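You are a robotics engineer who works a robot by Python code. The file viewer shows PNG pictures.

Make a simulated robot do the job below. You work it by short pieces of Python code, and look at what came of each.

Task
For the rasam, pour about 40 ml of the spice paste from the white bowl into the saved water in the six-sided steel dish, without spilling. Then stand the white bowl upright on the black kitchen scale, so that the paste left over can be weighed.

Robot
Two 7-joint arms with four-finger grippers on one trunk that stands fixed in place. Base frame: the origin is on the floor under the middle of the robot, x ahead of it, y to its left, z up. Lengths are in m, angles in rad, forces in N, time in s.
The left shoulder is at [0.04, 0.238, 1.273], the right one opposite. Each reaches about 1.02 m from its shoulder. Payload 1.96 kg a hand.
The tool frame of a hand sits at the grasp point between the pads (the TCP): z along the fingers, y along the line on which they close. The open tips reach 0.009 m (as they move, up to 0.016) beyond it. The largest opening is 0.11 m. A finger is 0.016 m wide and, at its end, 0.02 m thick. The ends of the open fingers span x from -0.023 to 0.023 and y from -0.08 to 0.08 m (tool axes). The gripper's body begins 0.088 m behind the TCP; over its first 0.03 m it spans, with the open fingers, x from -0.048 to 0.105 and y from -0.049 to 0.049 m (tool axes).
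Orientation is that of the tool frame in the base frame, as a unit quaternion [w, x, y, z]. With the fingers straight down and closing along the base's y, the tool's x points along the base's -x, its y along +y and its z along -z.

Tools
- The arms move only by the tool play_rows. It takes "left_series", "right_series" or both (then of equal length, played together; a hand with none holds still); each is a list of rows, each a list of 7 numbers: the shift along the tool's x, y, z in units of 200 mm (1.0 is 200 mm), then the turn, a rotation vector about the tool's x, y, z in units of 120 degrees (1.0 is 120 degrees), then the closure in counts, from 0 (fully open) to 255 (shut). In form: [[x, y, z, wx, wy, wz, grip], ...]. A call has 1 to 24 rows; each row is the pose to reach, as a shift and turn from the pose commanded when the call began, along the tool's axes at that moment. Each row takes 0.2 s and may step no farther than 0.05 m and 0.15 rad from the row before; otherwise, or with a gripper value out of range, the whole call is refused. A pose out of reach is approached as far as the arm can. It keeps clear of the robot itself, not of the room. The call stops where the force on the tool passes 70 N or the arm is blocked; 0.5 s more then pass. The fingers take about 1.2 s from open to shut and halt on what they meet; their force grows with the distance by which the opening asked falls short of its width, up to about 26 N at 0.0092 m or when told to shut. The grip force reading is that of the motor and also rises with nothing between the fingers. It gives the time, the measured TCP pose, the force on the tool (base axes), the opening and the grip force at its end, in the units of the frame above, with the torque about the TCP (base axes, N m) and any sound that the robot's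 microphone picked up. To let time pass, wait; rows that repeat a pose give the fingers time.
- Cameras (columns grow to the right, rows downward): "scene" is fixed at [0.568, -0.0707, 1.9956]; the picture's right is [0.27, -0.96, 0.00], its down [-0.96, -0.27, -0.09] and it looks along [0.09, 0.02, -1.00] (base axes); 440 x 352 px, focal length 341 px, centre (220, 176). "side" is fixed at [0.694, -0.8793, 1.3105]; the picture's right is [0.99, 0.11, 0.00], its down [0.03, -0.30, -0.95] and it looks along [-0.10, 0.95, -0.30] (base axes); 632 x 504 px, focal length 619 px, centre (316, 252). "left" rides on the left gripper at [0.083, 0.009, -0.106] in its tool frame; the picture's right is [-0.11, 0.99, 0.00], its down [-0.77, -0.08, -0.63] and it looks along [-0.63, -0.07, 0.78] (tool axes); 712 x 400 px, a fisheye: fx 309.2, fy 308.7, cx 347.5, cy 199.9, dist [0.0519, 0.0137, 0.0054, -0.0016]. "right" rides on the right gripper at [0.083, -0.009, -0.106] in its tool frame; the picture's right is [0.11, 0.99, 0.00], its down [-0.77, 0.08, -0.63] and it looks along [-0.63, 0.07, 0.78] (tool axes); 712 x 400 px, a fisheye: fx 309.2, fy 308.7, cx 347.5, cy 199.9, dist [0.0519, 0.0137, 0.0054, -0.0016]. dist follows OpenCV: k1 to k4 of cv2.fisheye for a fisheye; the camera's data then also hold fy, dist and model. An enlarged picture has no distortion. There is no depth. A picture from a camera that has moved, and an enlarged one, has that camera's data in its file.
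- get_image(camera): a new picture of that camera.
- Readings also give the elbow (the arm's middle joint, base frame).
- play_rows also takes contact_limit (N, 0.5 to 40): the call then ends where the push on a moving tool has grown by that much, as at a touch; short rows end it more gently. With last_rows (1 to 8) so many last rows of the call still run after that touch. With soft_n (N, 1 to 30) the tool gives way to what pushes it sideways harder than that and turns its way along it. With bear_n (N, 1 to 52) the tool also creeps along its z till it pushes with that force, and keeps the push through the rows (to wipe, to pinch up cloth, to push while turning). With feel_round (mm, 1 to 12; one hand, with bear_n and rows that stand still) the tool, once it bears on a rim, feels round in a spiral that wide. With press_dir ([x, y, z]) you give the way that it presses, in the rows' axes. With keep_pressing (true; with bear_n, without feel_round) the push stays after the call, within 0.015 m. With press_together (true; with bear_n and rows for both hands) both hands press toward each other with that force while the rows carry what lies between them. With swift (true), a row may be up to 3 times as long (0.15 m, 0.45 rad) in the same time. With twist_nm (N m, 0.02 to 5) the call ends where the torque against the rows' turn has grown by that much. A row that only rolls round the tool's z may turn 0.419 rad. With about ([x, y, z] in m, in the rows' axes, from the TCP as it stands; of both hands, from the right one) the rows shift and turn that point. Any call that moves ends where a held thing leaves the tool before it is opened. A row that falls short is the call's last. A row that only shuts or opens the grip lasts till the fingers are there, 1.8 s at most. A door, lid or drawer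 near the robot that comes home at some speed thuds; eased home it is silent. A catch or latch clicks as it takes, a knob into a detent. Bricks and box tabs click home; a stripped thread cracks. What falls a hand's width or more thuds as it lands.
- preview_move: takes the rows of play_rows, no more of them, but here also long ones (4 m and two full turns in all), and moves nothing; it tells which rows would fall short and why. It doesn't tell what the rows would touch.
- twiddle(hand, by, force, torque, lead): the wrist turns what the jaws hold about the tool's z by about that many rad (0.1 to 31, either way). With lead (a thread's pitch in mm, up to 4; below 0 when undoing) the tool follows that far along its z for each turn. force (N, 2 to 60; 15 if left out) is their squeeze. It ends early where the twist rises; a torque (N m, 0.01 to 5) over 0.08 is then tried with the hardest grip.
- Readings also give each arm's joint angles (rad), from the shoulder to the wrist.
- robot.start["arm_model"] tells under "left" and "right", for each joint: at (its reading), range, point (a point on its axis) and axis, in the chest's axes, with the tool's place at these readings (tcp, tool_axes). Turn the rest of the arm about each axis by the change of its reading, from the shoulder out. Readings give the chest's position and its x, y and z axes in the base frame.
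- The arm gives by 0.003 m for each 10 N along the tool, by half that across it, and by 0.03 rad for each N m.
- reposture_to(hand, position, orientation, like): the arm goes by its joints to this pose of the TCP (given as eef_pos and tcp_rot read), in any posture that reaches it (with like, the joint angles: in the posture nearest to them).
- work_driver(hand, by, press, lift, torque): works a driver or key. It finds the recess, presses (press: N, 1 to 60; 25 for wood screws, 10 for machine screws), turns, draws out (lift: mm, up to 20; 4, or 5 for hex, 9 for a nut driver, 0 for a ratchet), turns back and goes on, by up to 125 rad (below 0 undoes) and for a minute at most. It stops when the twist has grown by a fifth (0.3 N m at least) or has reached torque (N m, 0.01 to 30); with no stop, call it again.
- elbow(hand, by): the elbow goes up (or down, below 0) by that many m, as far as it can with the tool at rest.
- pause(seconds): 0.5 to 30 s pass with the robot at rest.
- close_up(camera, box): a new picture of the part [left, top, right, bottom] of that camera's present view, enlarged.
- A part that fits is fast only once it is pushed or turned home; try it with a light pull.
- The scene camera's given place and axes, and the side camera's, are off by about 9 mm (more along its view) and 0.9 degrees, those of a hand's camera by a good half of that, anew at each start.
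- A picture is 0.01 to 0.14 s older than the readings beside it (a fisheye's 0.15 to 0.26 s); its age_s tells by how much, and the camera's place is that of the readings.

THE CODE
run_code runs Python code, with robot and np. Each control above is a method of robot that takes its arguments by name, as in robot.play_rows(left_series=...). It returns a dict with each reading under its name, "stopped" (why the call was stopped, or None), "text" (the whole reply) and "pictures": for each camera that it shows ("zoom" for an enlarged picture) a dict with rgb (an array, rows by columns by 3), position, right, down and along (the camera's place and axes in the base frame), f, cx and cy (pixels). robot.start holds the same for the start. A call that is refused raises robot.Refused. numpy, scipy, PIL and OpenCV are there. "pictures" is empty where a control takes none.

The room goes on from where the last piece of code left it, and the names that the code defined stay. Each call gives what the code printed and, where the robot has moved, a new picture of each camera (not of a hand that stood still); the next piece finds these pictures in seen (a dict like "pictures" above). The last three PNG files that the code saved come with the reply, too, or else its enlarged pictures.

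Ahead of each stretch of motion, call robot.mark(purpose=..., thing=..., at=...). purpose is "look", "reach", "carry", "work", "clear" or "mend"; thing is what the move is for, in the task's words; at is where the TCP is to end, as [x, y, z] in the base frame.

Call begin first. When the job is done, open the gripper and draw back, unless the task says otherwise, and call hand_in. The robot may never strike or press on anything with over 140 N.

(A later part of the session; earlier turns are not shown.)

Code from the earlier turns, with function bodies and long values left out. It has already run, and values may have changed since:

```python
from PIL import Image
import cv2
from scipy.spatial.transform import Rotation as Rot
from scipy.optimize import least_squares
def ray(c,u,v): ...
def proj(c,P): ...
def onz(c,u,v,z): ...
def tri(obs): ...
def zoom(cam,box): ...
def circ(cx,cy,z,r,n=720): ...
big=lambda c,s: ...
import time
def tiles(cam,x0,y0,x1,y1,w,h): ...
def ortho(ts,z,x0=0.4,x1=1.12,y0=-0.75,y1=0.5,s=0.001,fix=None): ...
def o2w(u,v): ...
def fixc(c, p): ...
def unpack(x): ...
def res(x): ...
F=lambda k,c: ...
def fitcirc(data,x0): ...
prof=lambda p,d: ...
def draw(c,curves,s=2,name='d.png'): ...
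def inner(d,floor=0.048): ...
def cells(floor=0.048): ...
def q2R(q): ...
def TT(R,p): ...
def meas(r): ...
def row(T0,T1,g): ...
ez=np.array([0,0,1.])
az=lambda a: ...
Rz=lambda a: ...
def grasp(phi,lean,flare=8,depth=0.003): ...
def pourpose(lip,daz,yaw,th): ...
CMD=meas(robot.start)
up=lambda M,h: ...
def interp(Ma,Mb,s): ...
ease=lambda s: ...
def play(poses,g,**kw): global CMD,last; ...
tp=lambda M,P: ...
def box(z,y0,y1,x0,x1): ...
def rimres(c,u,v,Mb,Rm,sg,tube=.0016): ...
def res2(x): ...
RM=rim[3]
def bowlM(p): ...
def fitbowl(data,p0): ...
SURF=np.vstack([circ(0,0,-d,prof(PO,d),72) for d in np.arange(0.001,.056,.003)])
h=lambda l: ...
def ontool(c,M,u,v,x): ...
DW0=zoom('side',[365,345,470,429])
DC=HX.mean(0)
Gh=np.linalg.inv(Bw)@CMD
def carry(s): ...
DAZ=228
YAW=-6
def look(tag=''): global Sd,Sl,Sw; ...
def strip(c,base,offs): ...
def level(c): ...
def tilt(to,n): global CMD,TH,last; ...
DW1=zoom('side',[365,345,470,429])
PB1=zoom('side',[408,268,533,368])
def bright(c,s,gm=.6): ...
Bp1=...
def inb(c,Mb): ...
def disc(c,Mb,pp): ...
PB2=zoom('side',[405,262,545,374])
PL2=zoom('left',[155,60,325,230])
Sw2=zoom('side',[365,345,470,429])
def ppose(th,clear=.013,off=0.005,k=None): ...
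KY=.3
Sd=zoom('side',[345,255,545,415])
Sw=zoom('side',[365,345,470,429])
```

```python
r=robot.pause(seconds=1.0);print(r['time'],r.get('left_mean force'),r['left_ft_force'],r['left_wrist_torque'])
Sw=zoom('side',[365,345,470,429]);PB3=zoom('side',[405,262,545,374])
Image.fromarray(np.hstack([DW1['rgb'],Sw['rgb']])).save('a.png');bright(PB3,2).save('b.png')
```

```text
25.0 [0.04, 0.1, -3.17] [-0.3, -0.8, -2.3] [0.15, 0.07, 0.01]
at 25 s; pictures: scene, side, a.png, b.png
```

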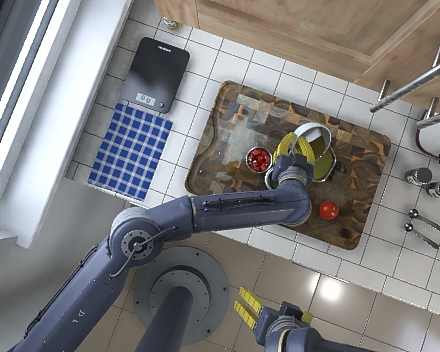

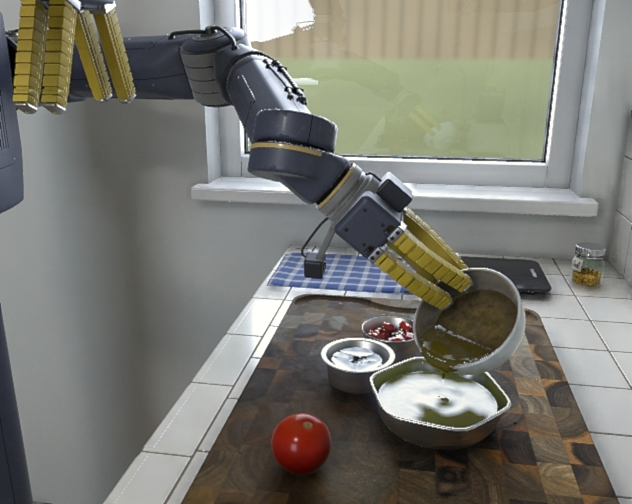

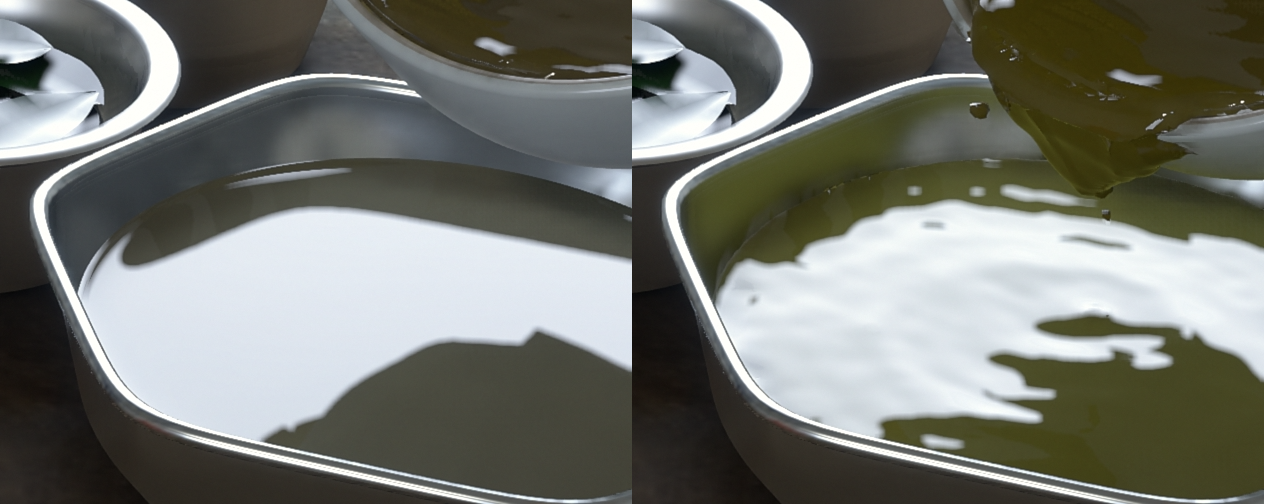

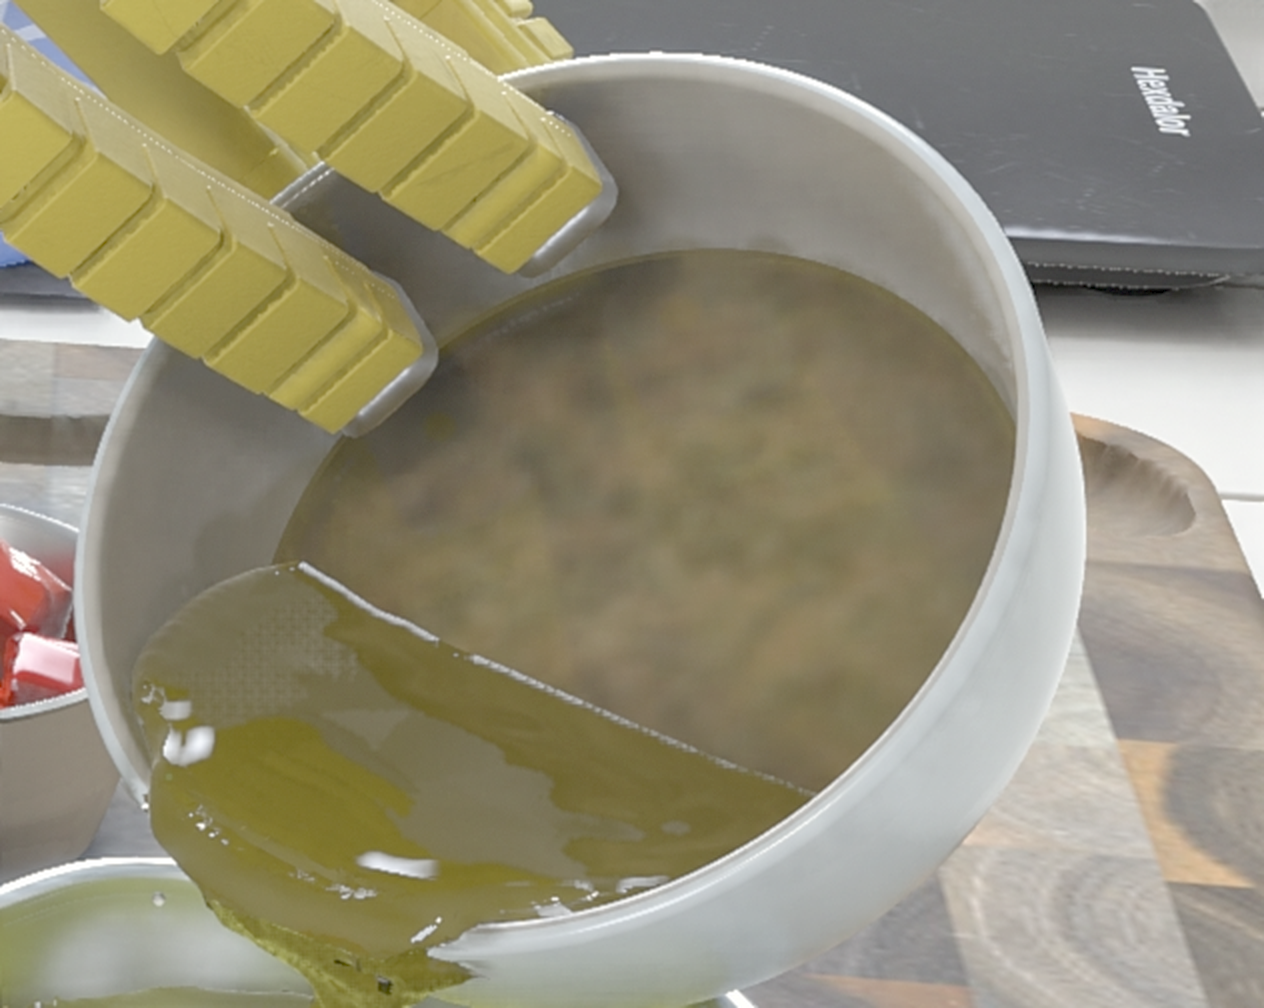

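```python
X,Y,Dp=cells(.048);CELL=np.stack([X,Y,-Dp],1)
print('V at disc depth',[(d,np.clip((Dp-d)/.001+.5,0,1).sum()/1000) for d in (.0274,.0285,.0295)])
Bp2=fitbowl([(F('side',PB2),h([(75,570),(670,65),(900,126),(1020,235),(120,385),(330,166)]),1),(F('side',PB2),h([(500,897),(750,829),(940,665),(1036,400),(250,832),(96,570)]),-1)],[*ppose(40)[:3,3],.5,-.5])
Bp3=fitbowl([(F('side',PB3),h([(75,590),(660,52),(880,116),(1010,240),(120,395),(310,172)]),1),(F('side',PB3),h([(520,923),(750,846),(950,640),(1016,400),(95,590)]),-1)],[*ppose(45)[:3,3],.5,-.5])
def wallhit(c,u,v):
    o,d=ray(c,u,v);t=np.linalg.norm(o)+np.linspace(-.09,.09,1801);Q=o+t[:,None]*d
    ins=(Q[:,2]<0)&(np.hypot(Q[:,0],Q[:,1])<inner(np.maximum(-Q[:,2],0)));return Q[np.where(ins)[0][-1]]
def surf(c,Mb,line,wall):
    cb=inb(F('side',c),Mb);L=tp(Mb,[onz(cb,u,v,-.0295) for u,v in line]);Wl=tp(Mb,[wallhit(cb,u,v) for u,v in wall])
    Rr=tp(Mb,circ(0,0,-.0016,RM));lip=Rr[Rr[:,2].argmin()]+ez*.0016
    d=Mb[:3,2]*[1,1,0];d/=np.linalg.norm(d)
    print(' line back,h',np.c_[-(L-lip)@d,L[:,2]-lip[2]].round(4).tolist(),' wall',np.c_[-(Wl-lip)@d,Wl[:,2]-lip[2]].round(4).tolist())
    Cw=tp(Mb,CELL);zl=L[:,2].mean();sb=-(L.mean(0)-lip)@d;s=-(Cw-lip)@d
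    V=lambda z:round(np.clip((z-Cw[:,2])/.001+.5,0,1).sum()/1000,1)
    print(' V level',V(zl),'V slope(lip+3)',V(lip[2]+.003+(zl-lip[2]-.003)*s/sb),'V slope(lip)',V(lip[2]+(zl-lip[2])*s/sb),'cap',V(lip[2]))
surf(PB1,Bp1,h([(450,612),(600,675),(800,752)]),h([(295,532),(220,552),(160,605)]))
surf(PB2,Bp2,h([(430,590),(600,657),(780,730)]),h([(290,518),(220,548),(170,600)]))
surf(Sd,Bp3,h([(660,463),(760,507),(900,565)]),h([(575,426),(520,446),(482,485)]))
surf(PB3,Bp3,h([(400,625),(560,697),(740,770)]),h([(275,565),(200,593),(145,648)]))
```

```text
V at disc depth [(0.0274, np.float64(114.5336)), (0.0285, np.float64(106.356)), (0.0295, np.float64(99.08400000000003))]
centre [ 0.7924 -0.264   1.0463] tilt 39.0 toward az -134.0 res 0.44
centre [ 0.7901 -0.2698  1.0471] tilt 43.9 toward az -137.0 res 0.51
 line back,h [[0.0571, 0.0024], [0.0569, 0.0022], [0.0572, 0.0024]]  wall [[0.0591, 0.0034], [0.0474, 0.0039], [0.0336, 0.0026]]
 V level 99.5 V slope(lip+3) 100.2 V slope(lip) 96.9 cap 83.5
 line back,h [[0.0563, 0.0081], [0.0565, 0.0082], [0.0565, 0.0082]]  wall [[0.0578, 0.0093], [0.0455, 0.0084], [0.0329, 0.006]]
 V level 106.5 V slope(lip+3) 100.6 V slope(lip) 97.2 cap 56.6
 line back,h [[0.0531, 0.0108], [0.0531, 0.0108], [0.0535, 0.0112]]  wall [[0.0523, 0.0113], [0.0388, 0.0109], [0.0249, 0.0088]]
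 V level 99.2 V slope(lip+3) 90.9 V slope(lip) 88.0 cap 39.8
 line back,h [[0.0508, 0.0086], [0.0508, 0.0085], [0.0513, 0.0091]]  wall [[0.0506, 0.0093], [0.0373, 0.0092], [0.0228, 0.0076]]
 V level 86.0 V slope(lip+3) 80.5 V slope(lip) 77.9 cap 39.8
at 25 s; pictures: none, as the robot has not moved
```

```python
Gp=np.linalg.inv(meas(last))@Bp3
r=tilt(48,4)
def snap():
    global PB,Sw,Bn
    PB=zoom('side',[405,262,545,374]);Sw=zoom('side',[365,345,470,429])
    Bn=meas(last)@Gp
    Image.fromarray(np.hstack([DW1['rgb'],Sw['rgb']])).save('a.png')
    im=np.array(bright(PB,2));c=F('side',PB);zz=np.sort(tp(Bn,CELL)[:,2])
    ring=tp(Bn,circ(0,0,-.0295,.0487,2000))
    for V in (50,60,70,80,90):
        z=zz[V*1000];i=np.where(np.diff(np.sign(ring[:,2]-z))!=0)[0]
        if len(i)==2:
            uv=proj(c,[ring[i[0]]*(1-s)+ring[i[1]]*s for s in np.linspace(0,1,30)])*2
            for u,v in uv:cv2.circle(im,(int(u),int(v)),1,(255,0,0) if V==60 else (0,0,255),-1)
            u,v=uv[uv[:,0].argmin()];cv2.putText(im,str(V),(int(u)-30,int(v)),0,.5,(255,0,0),1)
    for u,v in proj(c,tp(Bn,circ(0,0,-.0016,RM,100)))*2:cv2.circle(im,(int(u),int(v)),1,(255,0,0),-1)
    Image.fromarray(im).save('b.png')
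snap()
```

```text
26.7 None [0.4, -0.3, -1.8] [0.1, 0.06, 0.01] 0.0028
at 27 s; pictures: scene, left, side, a.png, b.png
```

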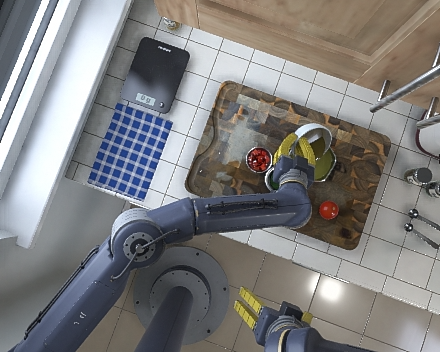

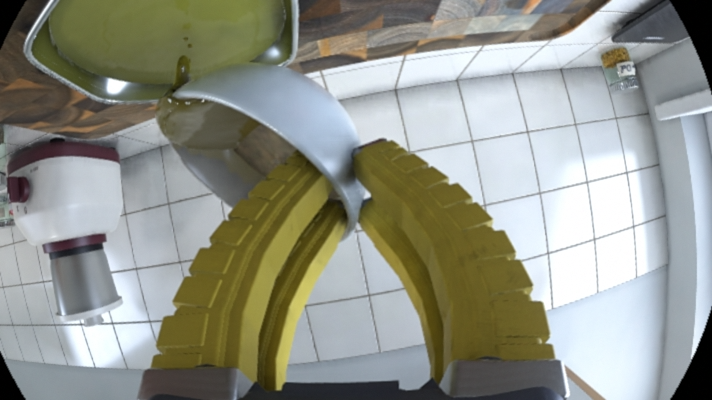

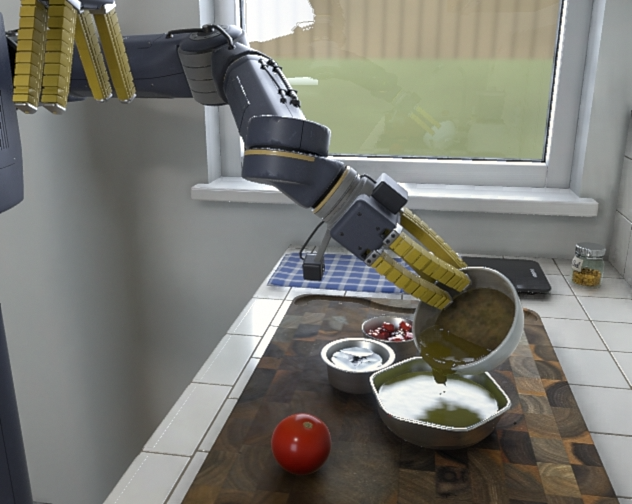

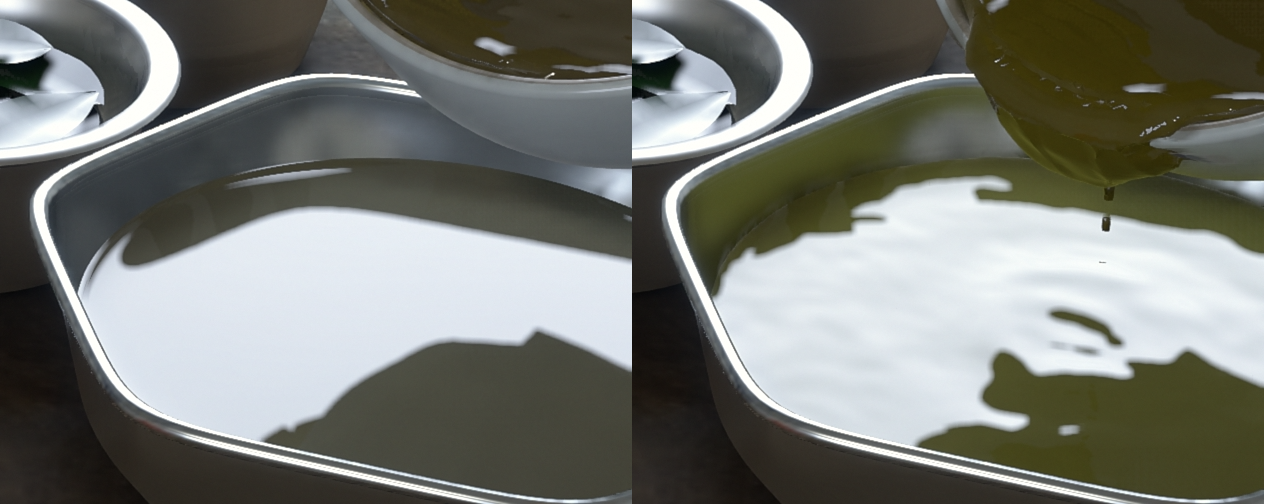

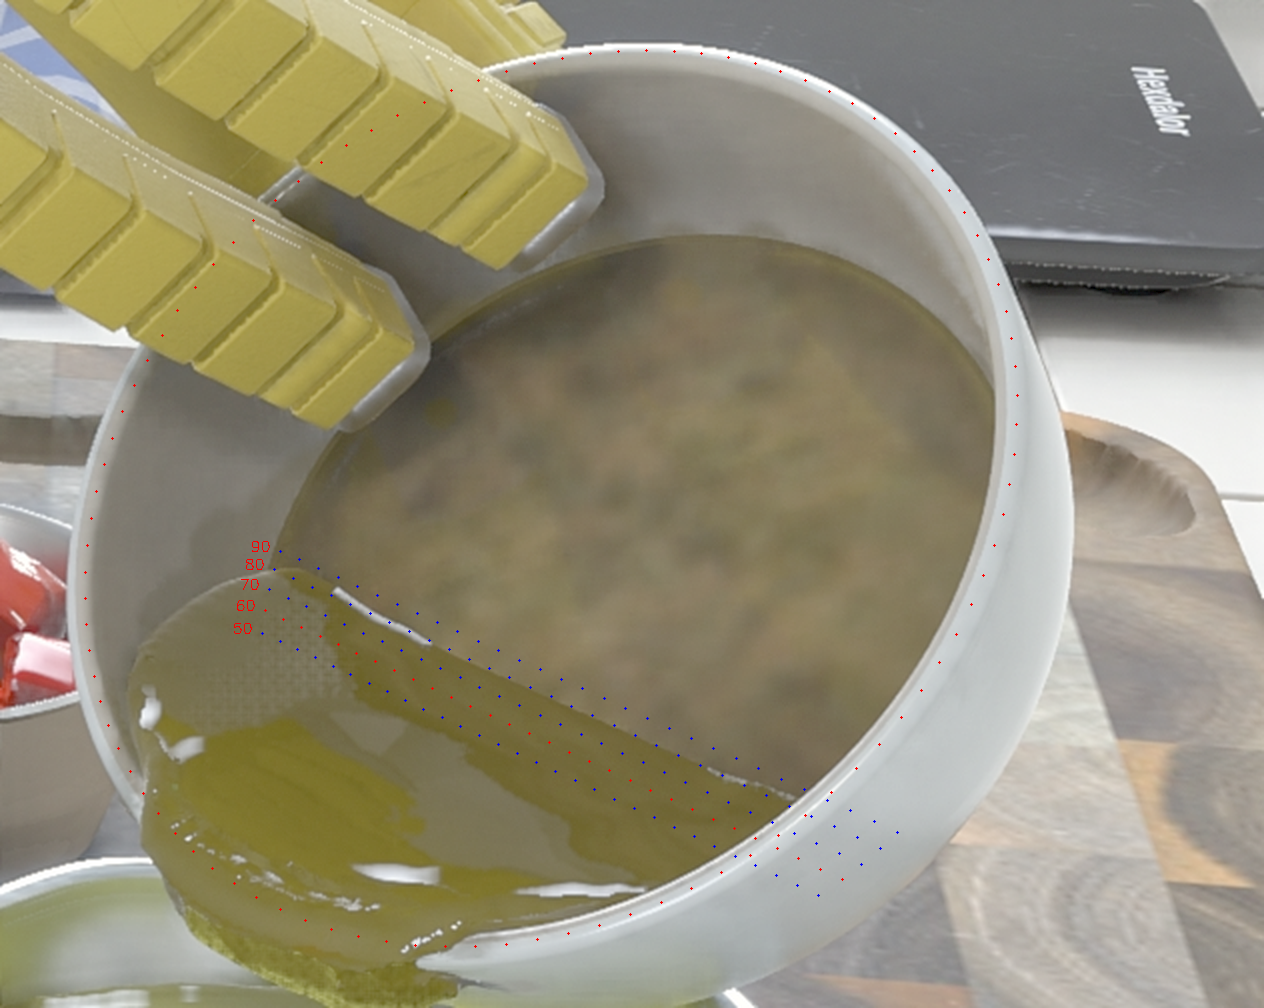

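```python
r=last=robot.pause(seconds=2.2);print(r['time'],r.get('left_mean force'),r['left_ft_force'],r['left_wrist_torque'])
snap()
```

```text
31.4 [0.09, -0.09, -2.79] [0.5, -0.3, -3.4] [0.1, 0.05, -0.06]
at 32 s; pictures: scene, side, a.png, b.png
```

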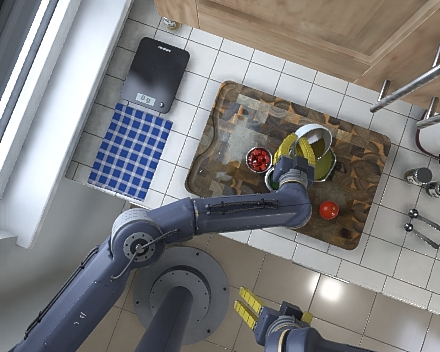

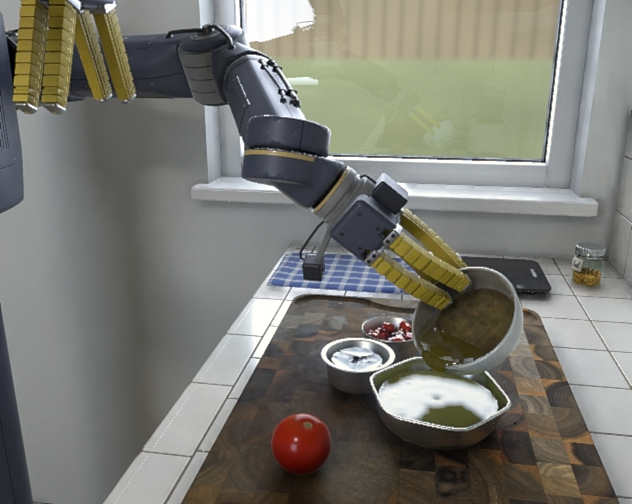

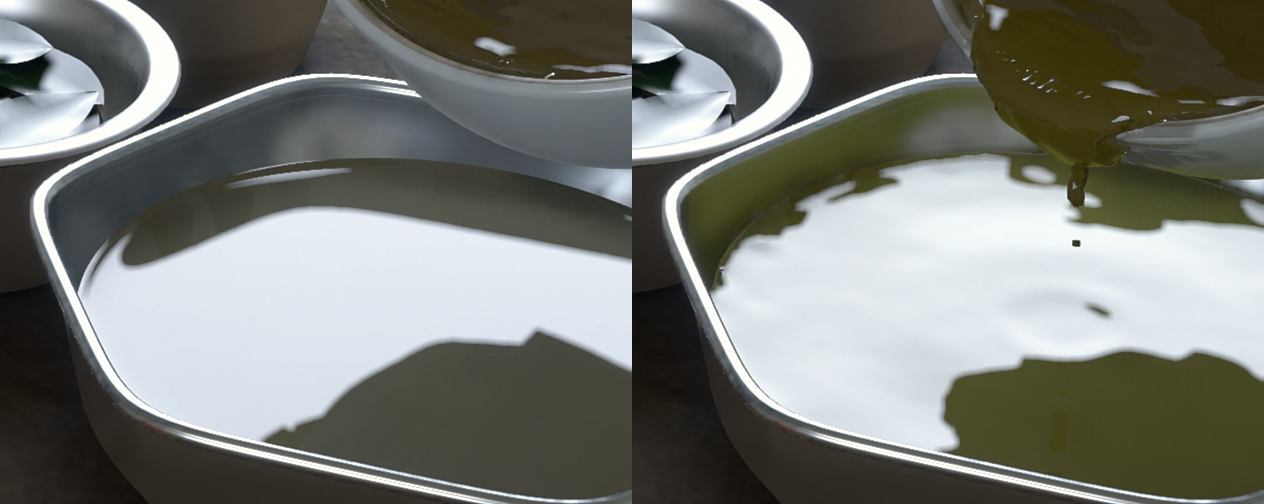

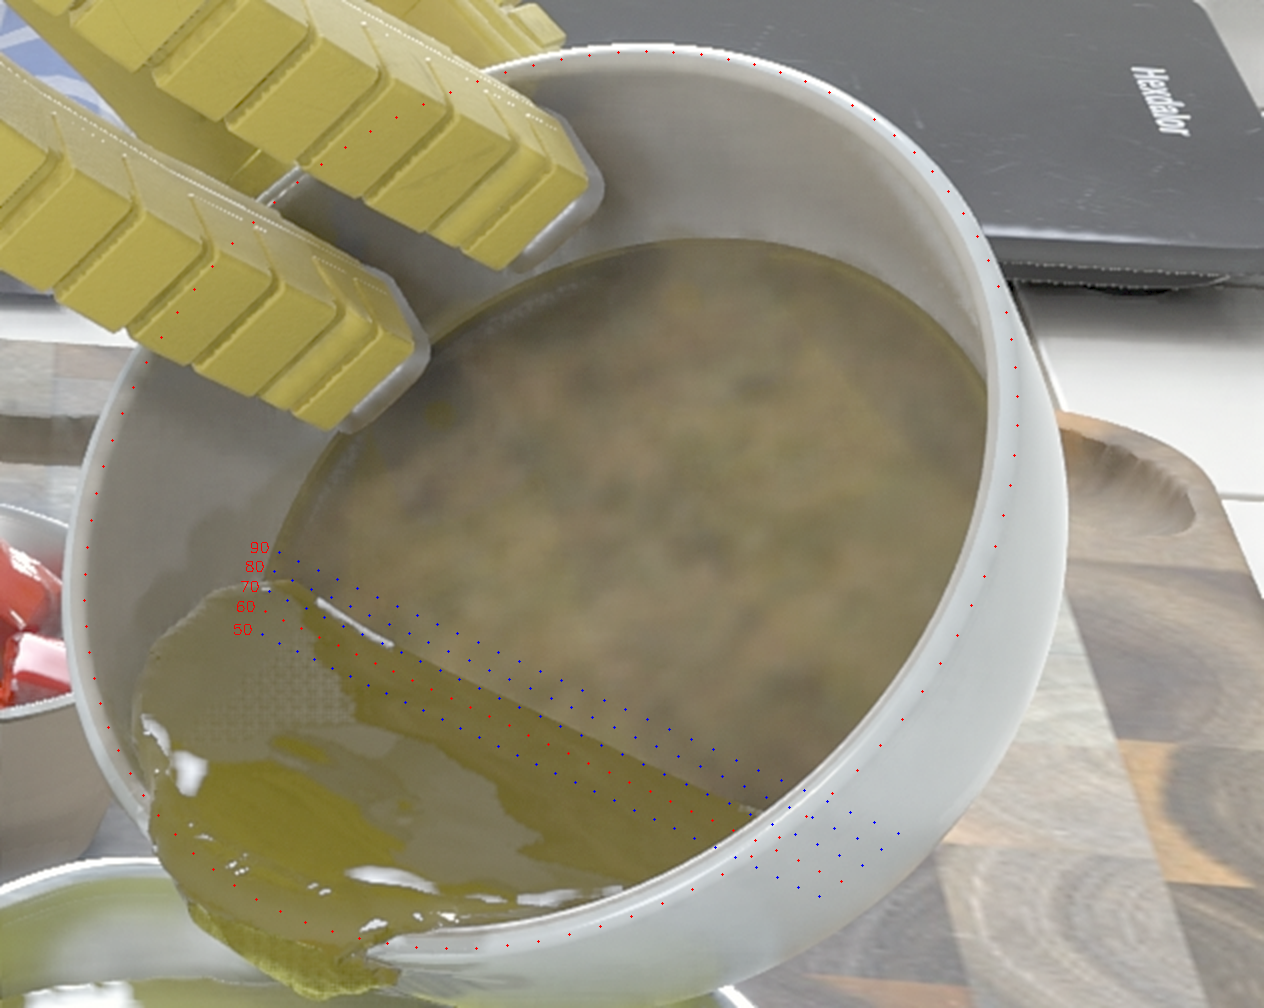

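```python
PB5,Sw5=PB,Sw
Bp5=fitbowl([(F('side',PB5),h([(63,600),(640,42),(860,97),(975,220),(110,395),(290,171)]),1),(F('side',PB5),h([(450,932),(700,851),(900,655),(986,400),(84,600)]),-1)],[*ppose(48)[:3,3],.5,-.6])
disc(F('side',PB5),Bp5,h([(268,575),(310,475),(480,306),(700,238),(850,265),(950,343)]))
surf(PB5,Bp5,h([(390,645),(560,724),(740,805)]),h([(245,583),(190,608),(148,662)]))
```

```text
centre [ 0.7864 -0.2755  1.0498] tilt 46.2 toward az -140.0 res 0.41
disc depth,r [0.0276 0.0478] 0.25
 line back,h [[0.0478, 0.008], [0.0483, 0.0085], [0.0489, 0.0091]]  wall [[0.0439, 0.0091], [0.034, 0.0085], [0.0229, 0.0061]]
 V level 75.3 V slope(lip+3) 70.5 V slope(lip) 68.1 cap 33.4
at 32 s; pictures: none, as the robot has not moved
```

```python
FR={
18:(PB1,[(58,580),(740,42),(1000,111),(1130,222),(110,380),(370,133)],[(520,910),(800,850),(1060,655),(1155,390),(250,838)],[(295,520),(340,462),(560,320),(760,283),(950,320),(1060,400),(1128,510)],[(450,612),(600,675),(800,752)],[(295,532),(220,552),(160,605)],Bp1,34),
20:(PB2,[(75,570),(670,65),(900,126),(1020,235),(120,385),(330,166)],[(500,897),(750,829),(940,665),(1036,400),(250,832)],[(288,512),(325,455),(500,320),(710,271),(860,300),(980,390),(1028,470)],[(430,590),(600,657),(780,730)],[(290,518),(220,548),(170,600)],Bp2,40),
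25:(PB3,[(75,590),(660,52),(880,116),(1010,240),(120,395),(310,172)],[(520,923),(750,846),(950,640),(1016,400)],[(275,560),(315,470),(500,305),(710,249),(860,278),(960,353),(1012,428)],[(400,625),(560,697),(740,770)],[(275,565),(200,593),(145,648)],Bp3,45),
31:(PB5,[(63,600),(640,42),(860,97),(975,220),(110,395),(290,171)],[(450,932),(700,851),(900,655),(986,400)],[(264,578),(310,475),(480,306),(700,238),(850,265),(950,343)],[(390,645),(560,724),(740,805)],[(245,583),(190,608),(148,662)],Bp5,48)}
def rj(x):
    out=[]
    for i,(t,(c,o_,i_,d_,l_,w_,Mb,th)) in enumerate(FR.items()):
        M=bowlM(x[4+5*i:9+5*i]);c=F('side',c);Mr=M@TT(np.eye(3),[0,0,-.0016]);cb=inb(c,M)
        out+=[rimres(c,u,v,Mr,RM,1)/.0003 for u,v in h(o_)]+[rimres(c,u,v,Mr,RM,-1)/.0003 for u,v in h(i_)]
        out+=[(np.hypot(*onz(cb,u,v,-x[0])[:2])-x[1])/.0003 for u,v in h(d_)]
        q=tp(np.linalg.inv(M),(ppose(th)@Gh)[:3,3])[0];out+=[(np.hypot(*q[:2])-x[2])/.0005,(q[2]-x[3])/.0005]
    return np.array(out)
xx=np.r_[.0295,.0487,.054,-.01,np.concatenate([np.r_[f[6][:3,3],Rot.from_matrix(f[6][:3,:3]).as_rotvec()[:2]] for f in FR.values()])]
sj=least_squares(rj,xx,x_scale='jac');print(sj.x[:4],np.abs(sj.fun).max())
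DD=sj.x[0];print('V disc',np.clip((Dp-DD)/.001+.5,0,1).sum()/1000)
def surf(c,Mb,line,wall):
    cb=inb(F('side',c),Mb);L=tp(Mb,[onz(cb,u,v,-DD) for u,v in line])
    Rr=tp(Mb,circ(0,0,-.0016,RM));lip=Rr[Rr[:,2].argmin()]+ez*.0016
    d=Mb[:3,2]*[1,1,0];d/=np.linalg.norm(d)
    Cw=tp(Mb,CELL);zl=L[:,2].mean();sb=-(L.mean(0)-lip)@d;s=-(Cw-lip)@d
    V=lambda z:round(np.clip((z-Cw[:,2])/.001+.5,0,1).sum()/1000,1)
    print(' tilt',np.degrees(np.arccos(Mb[2,2])).round(1),'h',(L[:,2]-lip[2]).round(4),'V level',V(zl),'V slope(lip+3)',V(lip[2]+.003+(zl-lip[2]-.003)*s/sb),'cap',V(lip[2]))
for i,(t,f) in enumerate(FR.items()):
    print(t,end='');surf(f[0],bowlM(sj.x[4+5*i:9+5*i]),h(f[4]),h(f[5]))
Gp=np.linalg.inv(meas(last))@bowlM(sj.x[-5:])
```

```text
[ 0.0291557   0.04858542  0.05536881 -0.00703846] 1.8628751398479981
V disc 101.56571975674694
18 tilt 33.2 h [0.0026 0.0025 0.0027] V level 100.7 V slope(lip+3) 101.2 cap 83.0
20 tilt 39.0 h [0.0082 0.0084 0.0084] V level 107.6 V slope(lip+3) 101.8 cap 56.6
25 tilt 44.1 h [0.0088 0.0087 0.0091] V level 85.9 V slope(lip+3) 80.6 cap 39.3
31 tilt 46.1 h [0.008  0.0083 0.0087] V level 74.9 V slope(lip+3) 70.5 cap 33.8
at 32 s; pictures: none, as the robot has not moved
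```

```python
seq=[]
for i in range(3):
    if i: time.sleep(2)
    seq.append(zoom('side',[365,345,470,429]))
snap()
Image.fromarray(np.vstack([np.hstack([DW1['rgb'],seq[0]['rgb']]),np.hstack([seq[1]['rgb'],seq[2]['rgb']])])).save('a.png')
```

```text
at 37 s; pictures: b.png, a.png
```

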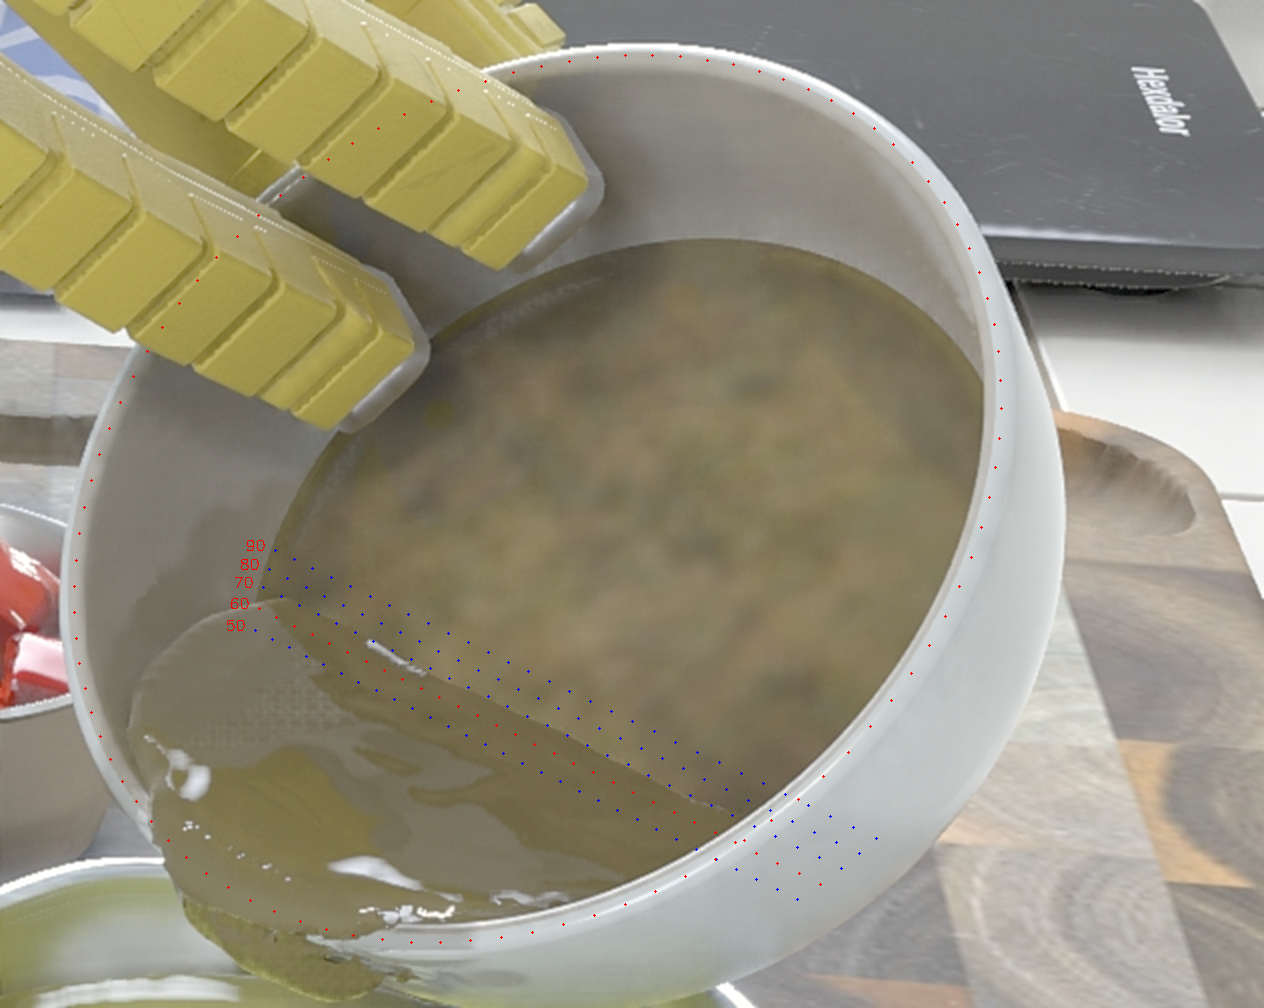

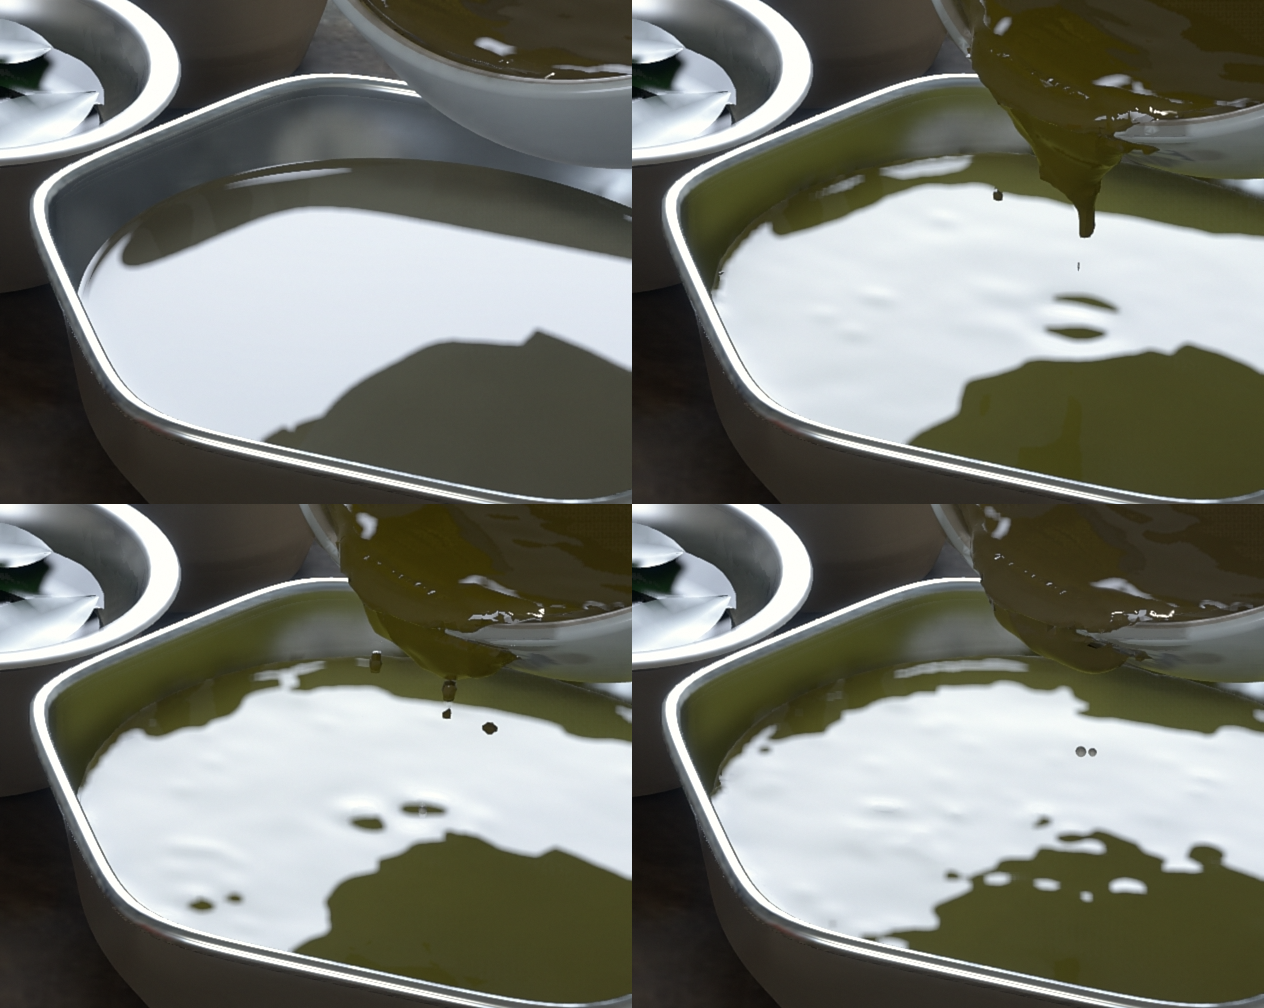

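```python
PB6=PB
r=tilt(22,9)
Sd=zoom('side',[345,255,545,415]);big(Sd,2).save('b.png')
seq=[]
for i in range(3):
    time.sleep(2)
    seq.append(zoom('side',[365,345,470,429]))
PB7=zoom('side',[405,268,545,380]);bright(PB7,2).save('c.png')
Image.fromarray(np.vstack([np.hstack([DW1['rgb'],seq[0]['rgb']]),np.hstack([seq[1]['rgb'],seq[2]['rgb']])])).save('a.png')
print([level(s) for s in seq])
```

```text
39.4 None [-1.0, 0.1, -2.7] [0.08, 0.03, -0.02] 0.0032
[([np.float64(5.75), np.float64(5.0), np.float64(5.0), np.float64(5.0), np.float64(5.0)], 12.2), ([np.float64(6.0), np.float64(5.0), np.float64(5.0), np.float64(5.0), np.float64(5.0)], 12.2), ([np.float64(6.0), np.float64(5.0), np.float64(5.0), np.float64(5.0), np.float64(5.0)], 12.2)]
at 41 s; pictures: scene, left, side, b.png, c.png, a.png
```

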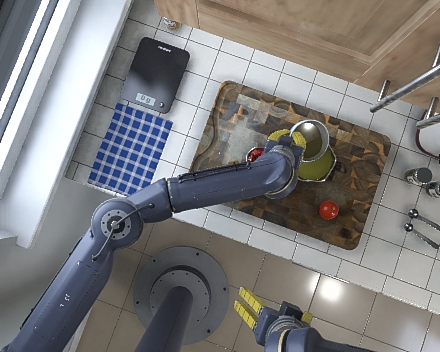

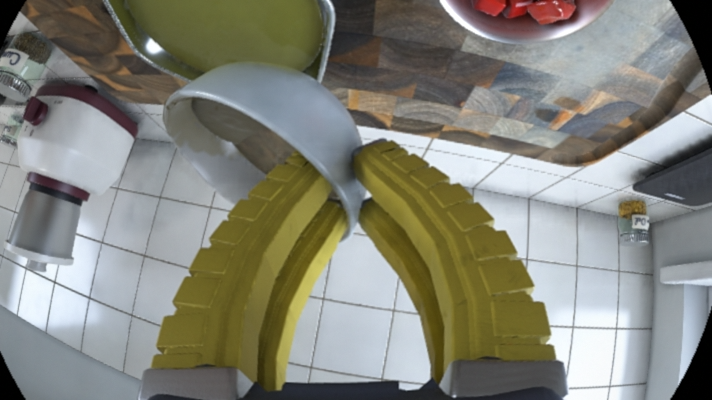

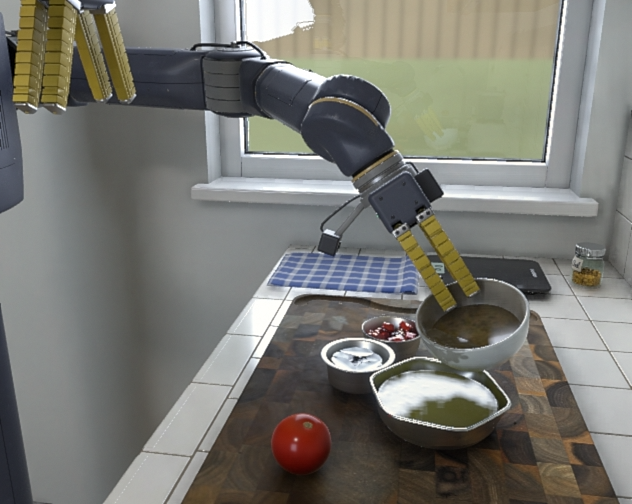

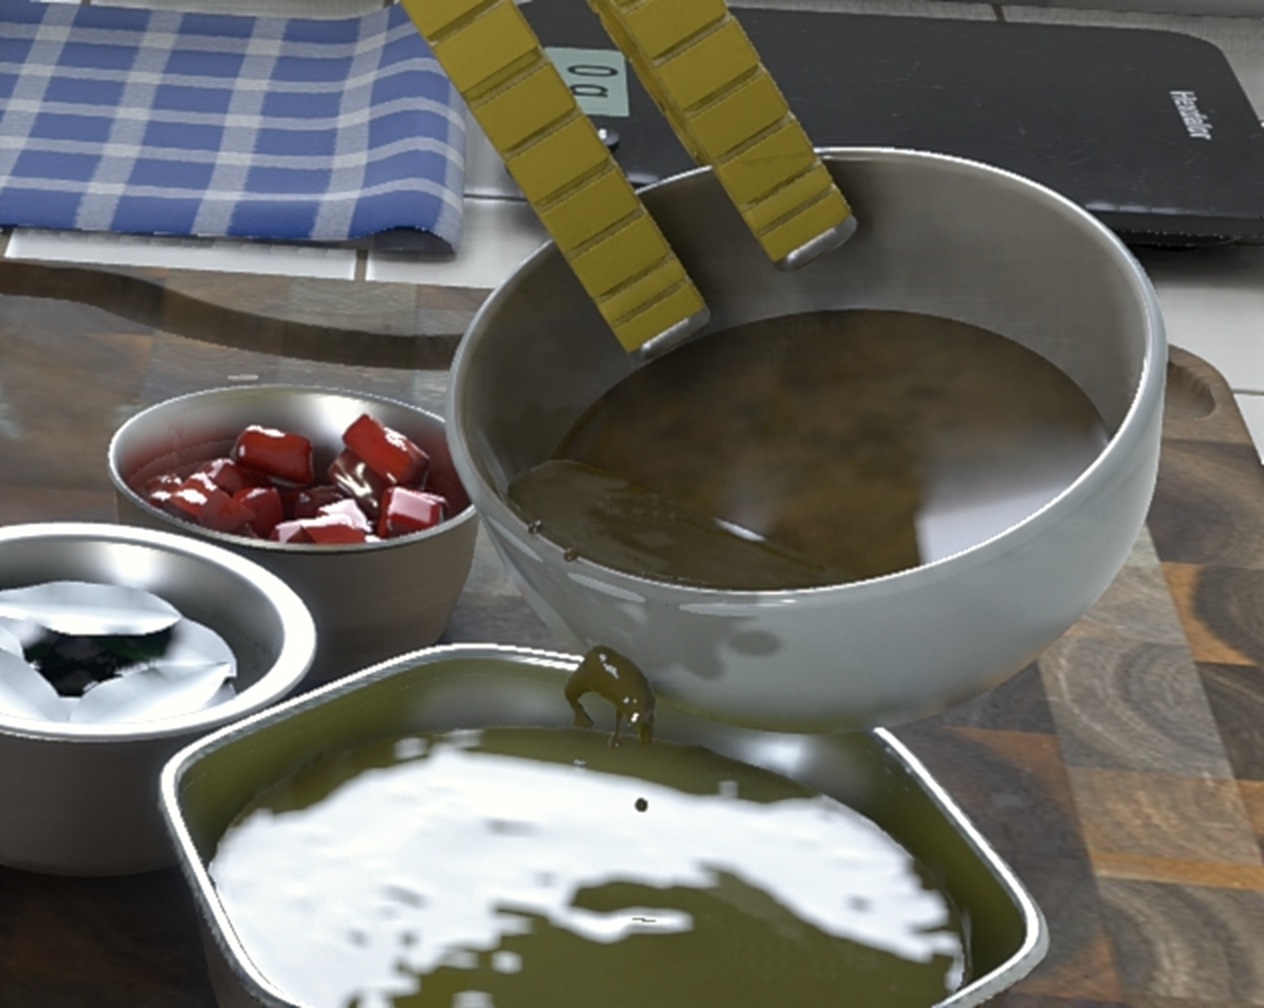

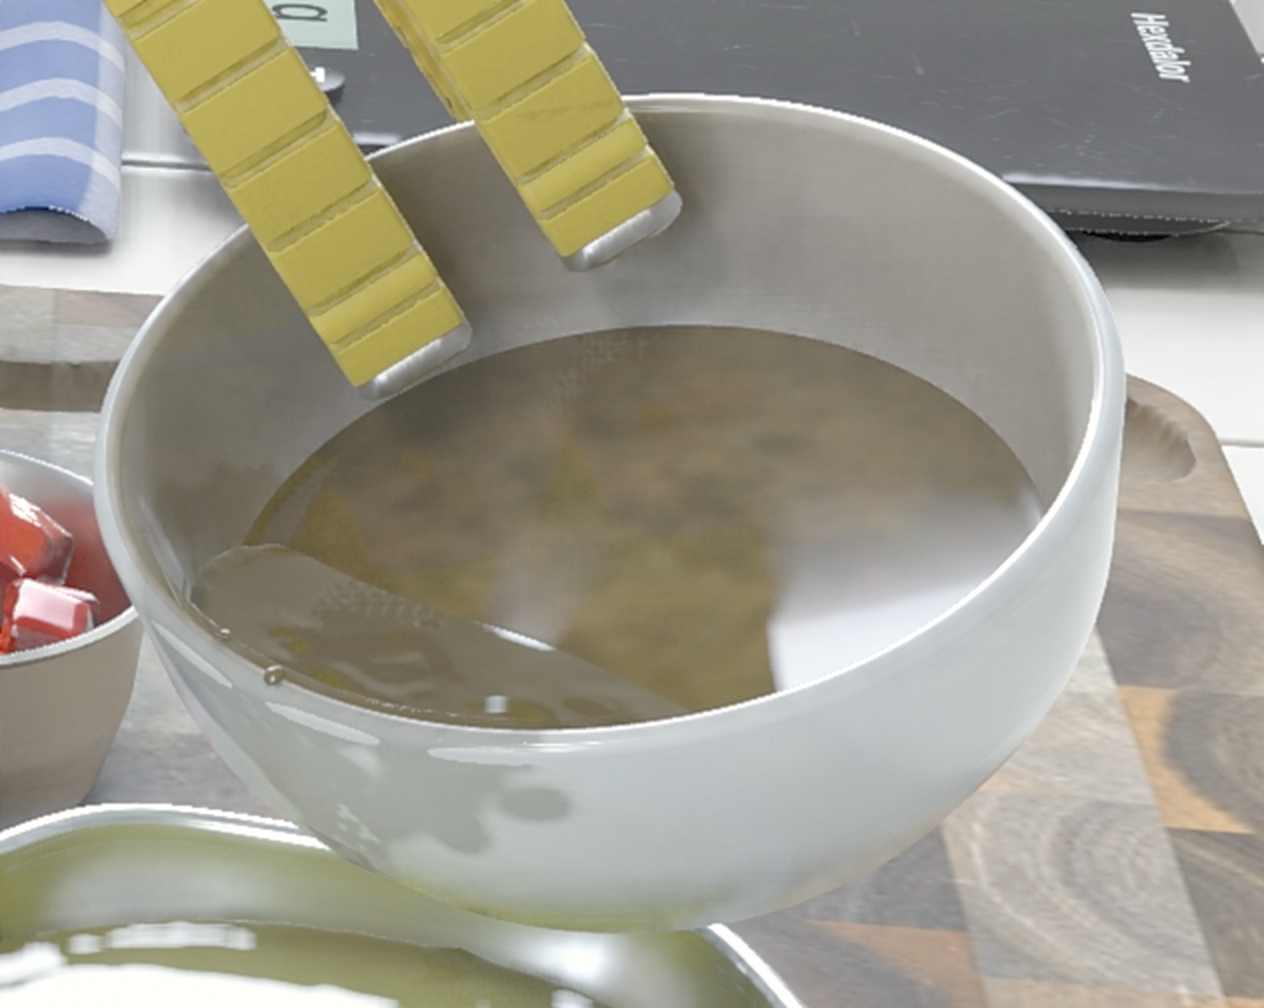

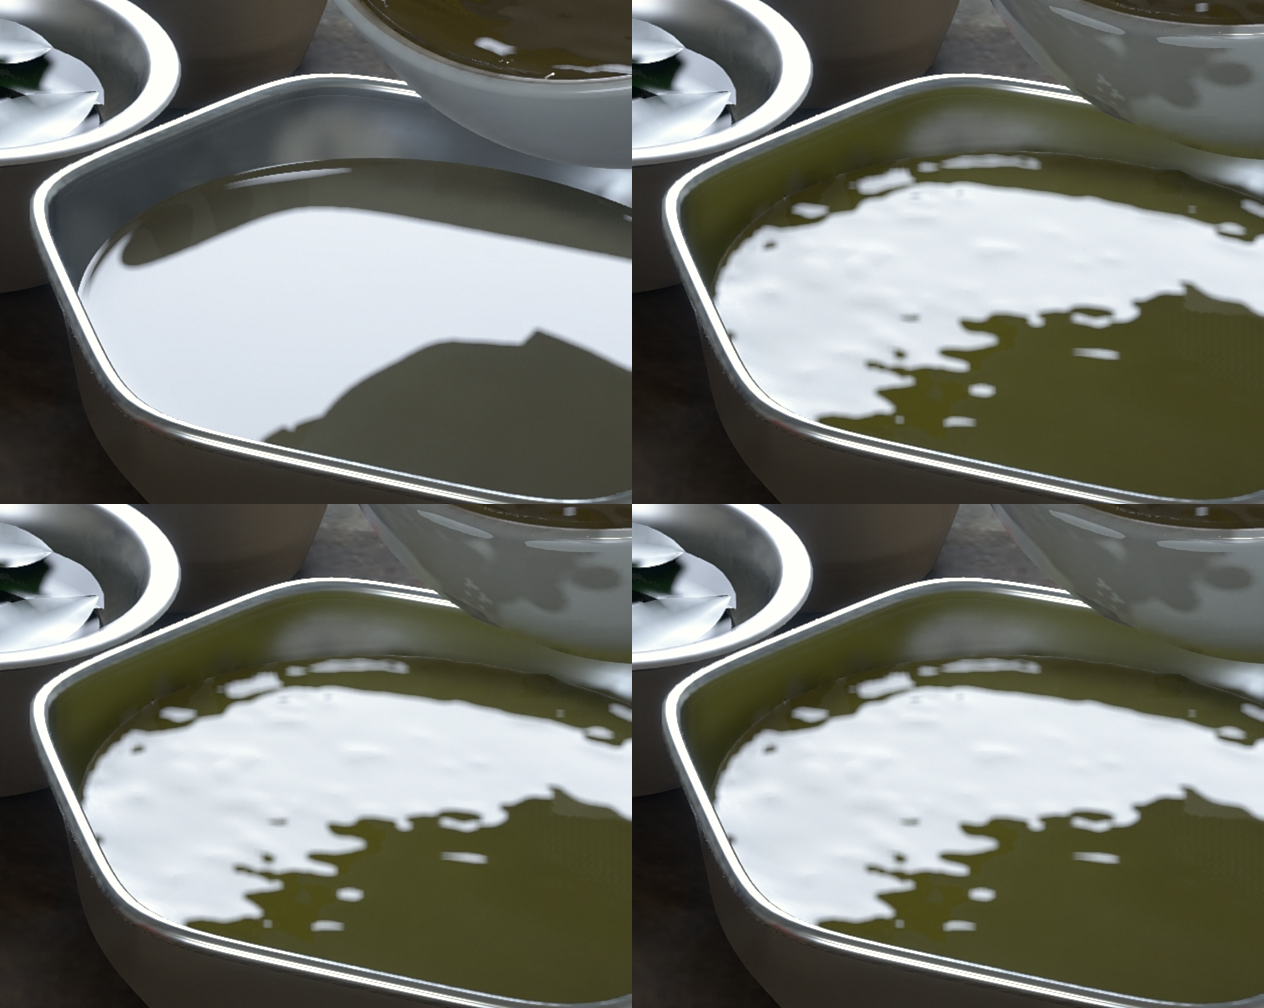

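```python
def fitone(c,o_,i_,d_,M0,tcp):
    c=F('side',c)
    def rr(x):
        M=bowlM(x);Mr=M@TT(np.eye(3),[0,0,-.0016]);cb=inb(c,M)
        out=[rimres(c,u,v,Mr,RM,1)/.0003 for u,v in h(o_)]+[rimres(c,u,v,Mr,RM,-1)/.0003 for u,v in h(i_)]
        out+=[(np.hypot(*onz(cb,u,v,-DD)[:2])-sj.x[1])/.0003 for u,v in h(d_)]
        q=tp(np.linalg.inv(M),tcp)[0];return out+[(np.hypot(*q[:2])-sj.x[2])/.0005,(q[2]-sj.x[3])/.0005]
    nz=M0[:3,2];ax=np.cross(ez,nz);ax*=np.arccos(nz[2])/np.linalg.norm(ax)
    s=least_squares(rr,np.r_[M0[:3,3],ax[:2]],x_scale='jac');print('res',np.abs(s.fun).max());return bowlM(s.x)
Bp7=fitone(PB7,[(93,475),(690,93),(900,130),(1030,203),(160,297),(420,134)],[(540,729),(780,692),(980,582),(1095,380)],[(246,540),(310,455),(500,351),(690,325),(860,353),(970,416),(1035,500)],ppose(22),CMD[:3,3])
surf(PB7,Bp7,h([(360,582),(520,636),(660,702)]),None)
r=last=robot.pause(seconds=4);print(r['time'],r.get('left_mean force'),r['left_wrist_torque'])
Sw=zoom('side',[365,345,470,429]);print(level(Sw))
PB8=zoom('side',[405,268,545,380]);bright(PB8,2).save('c.png')
Image.fromarray(np.vstack([np.hstack([DW1['rgb'],Sw['rgb']]),np.hstack([DW0['rgb'],Sw['rgb']])])).save('a.png')
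```

```text
res 1.074439055590686
 tilt 21.1 h [-0.0124 -0.0117 -0.012 ] V level 75.1 V slope(lip+3) 77.5 cap 167.0
44.7 [-0.2, -0.14, -2.82] [0.16, 0.06, 0.0]
([np.float64(5.75), np.float64(5.0), np.float64(5.0), np.float64(5.0), np.float64(5.0)], 12.2)
at 45 s; pictures: scene, side, c.png, a.png
```

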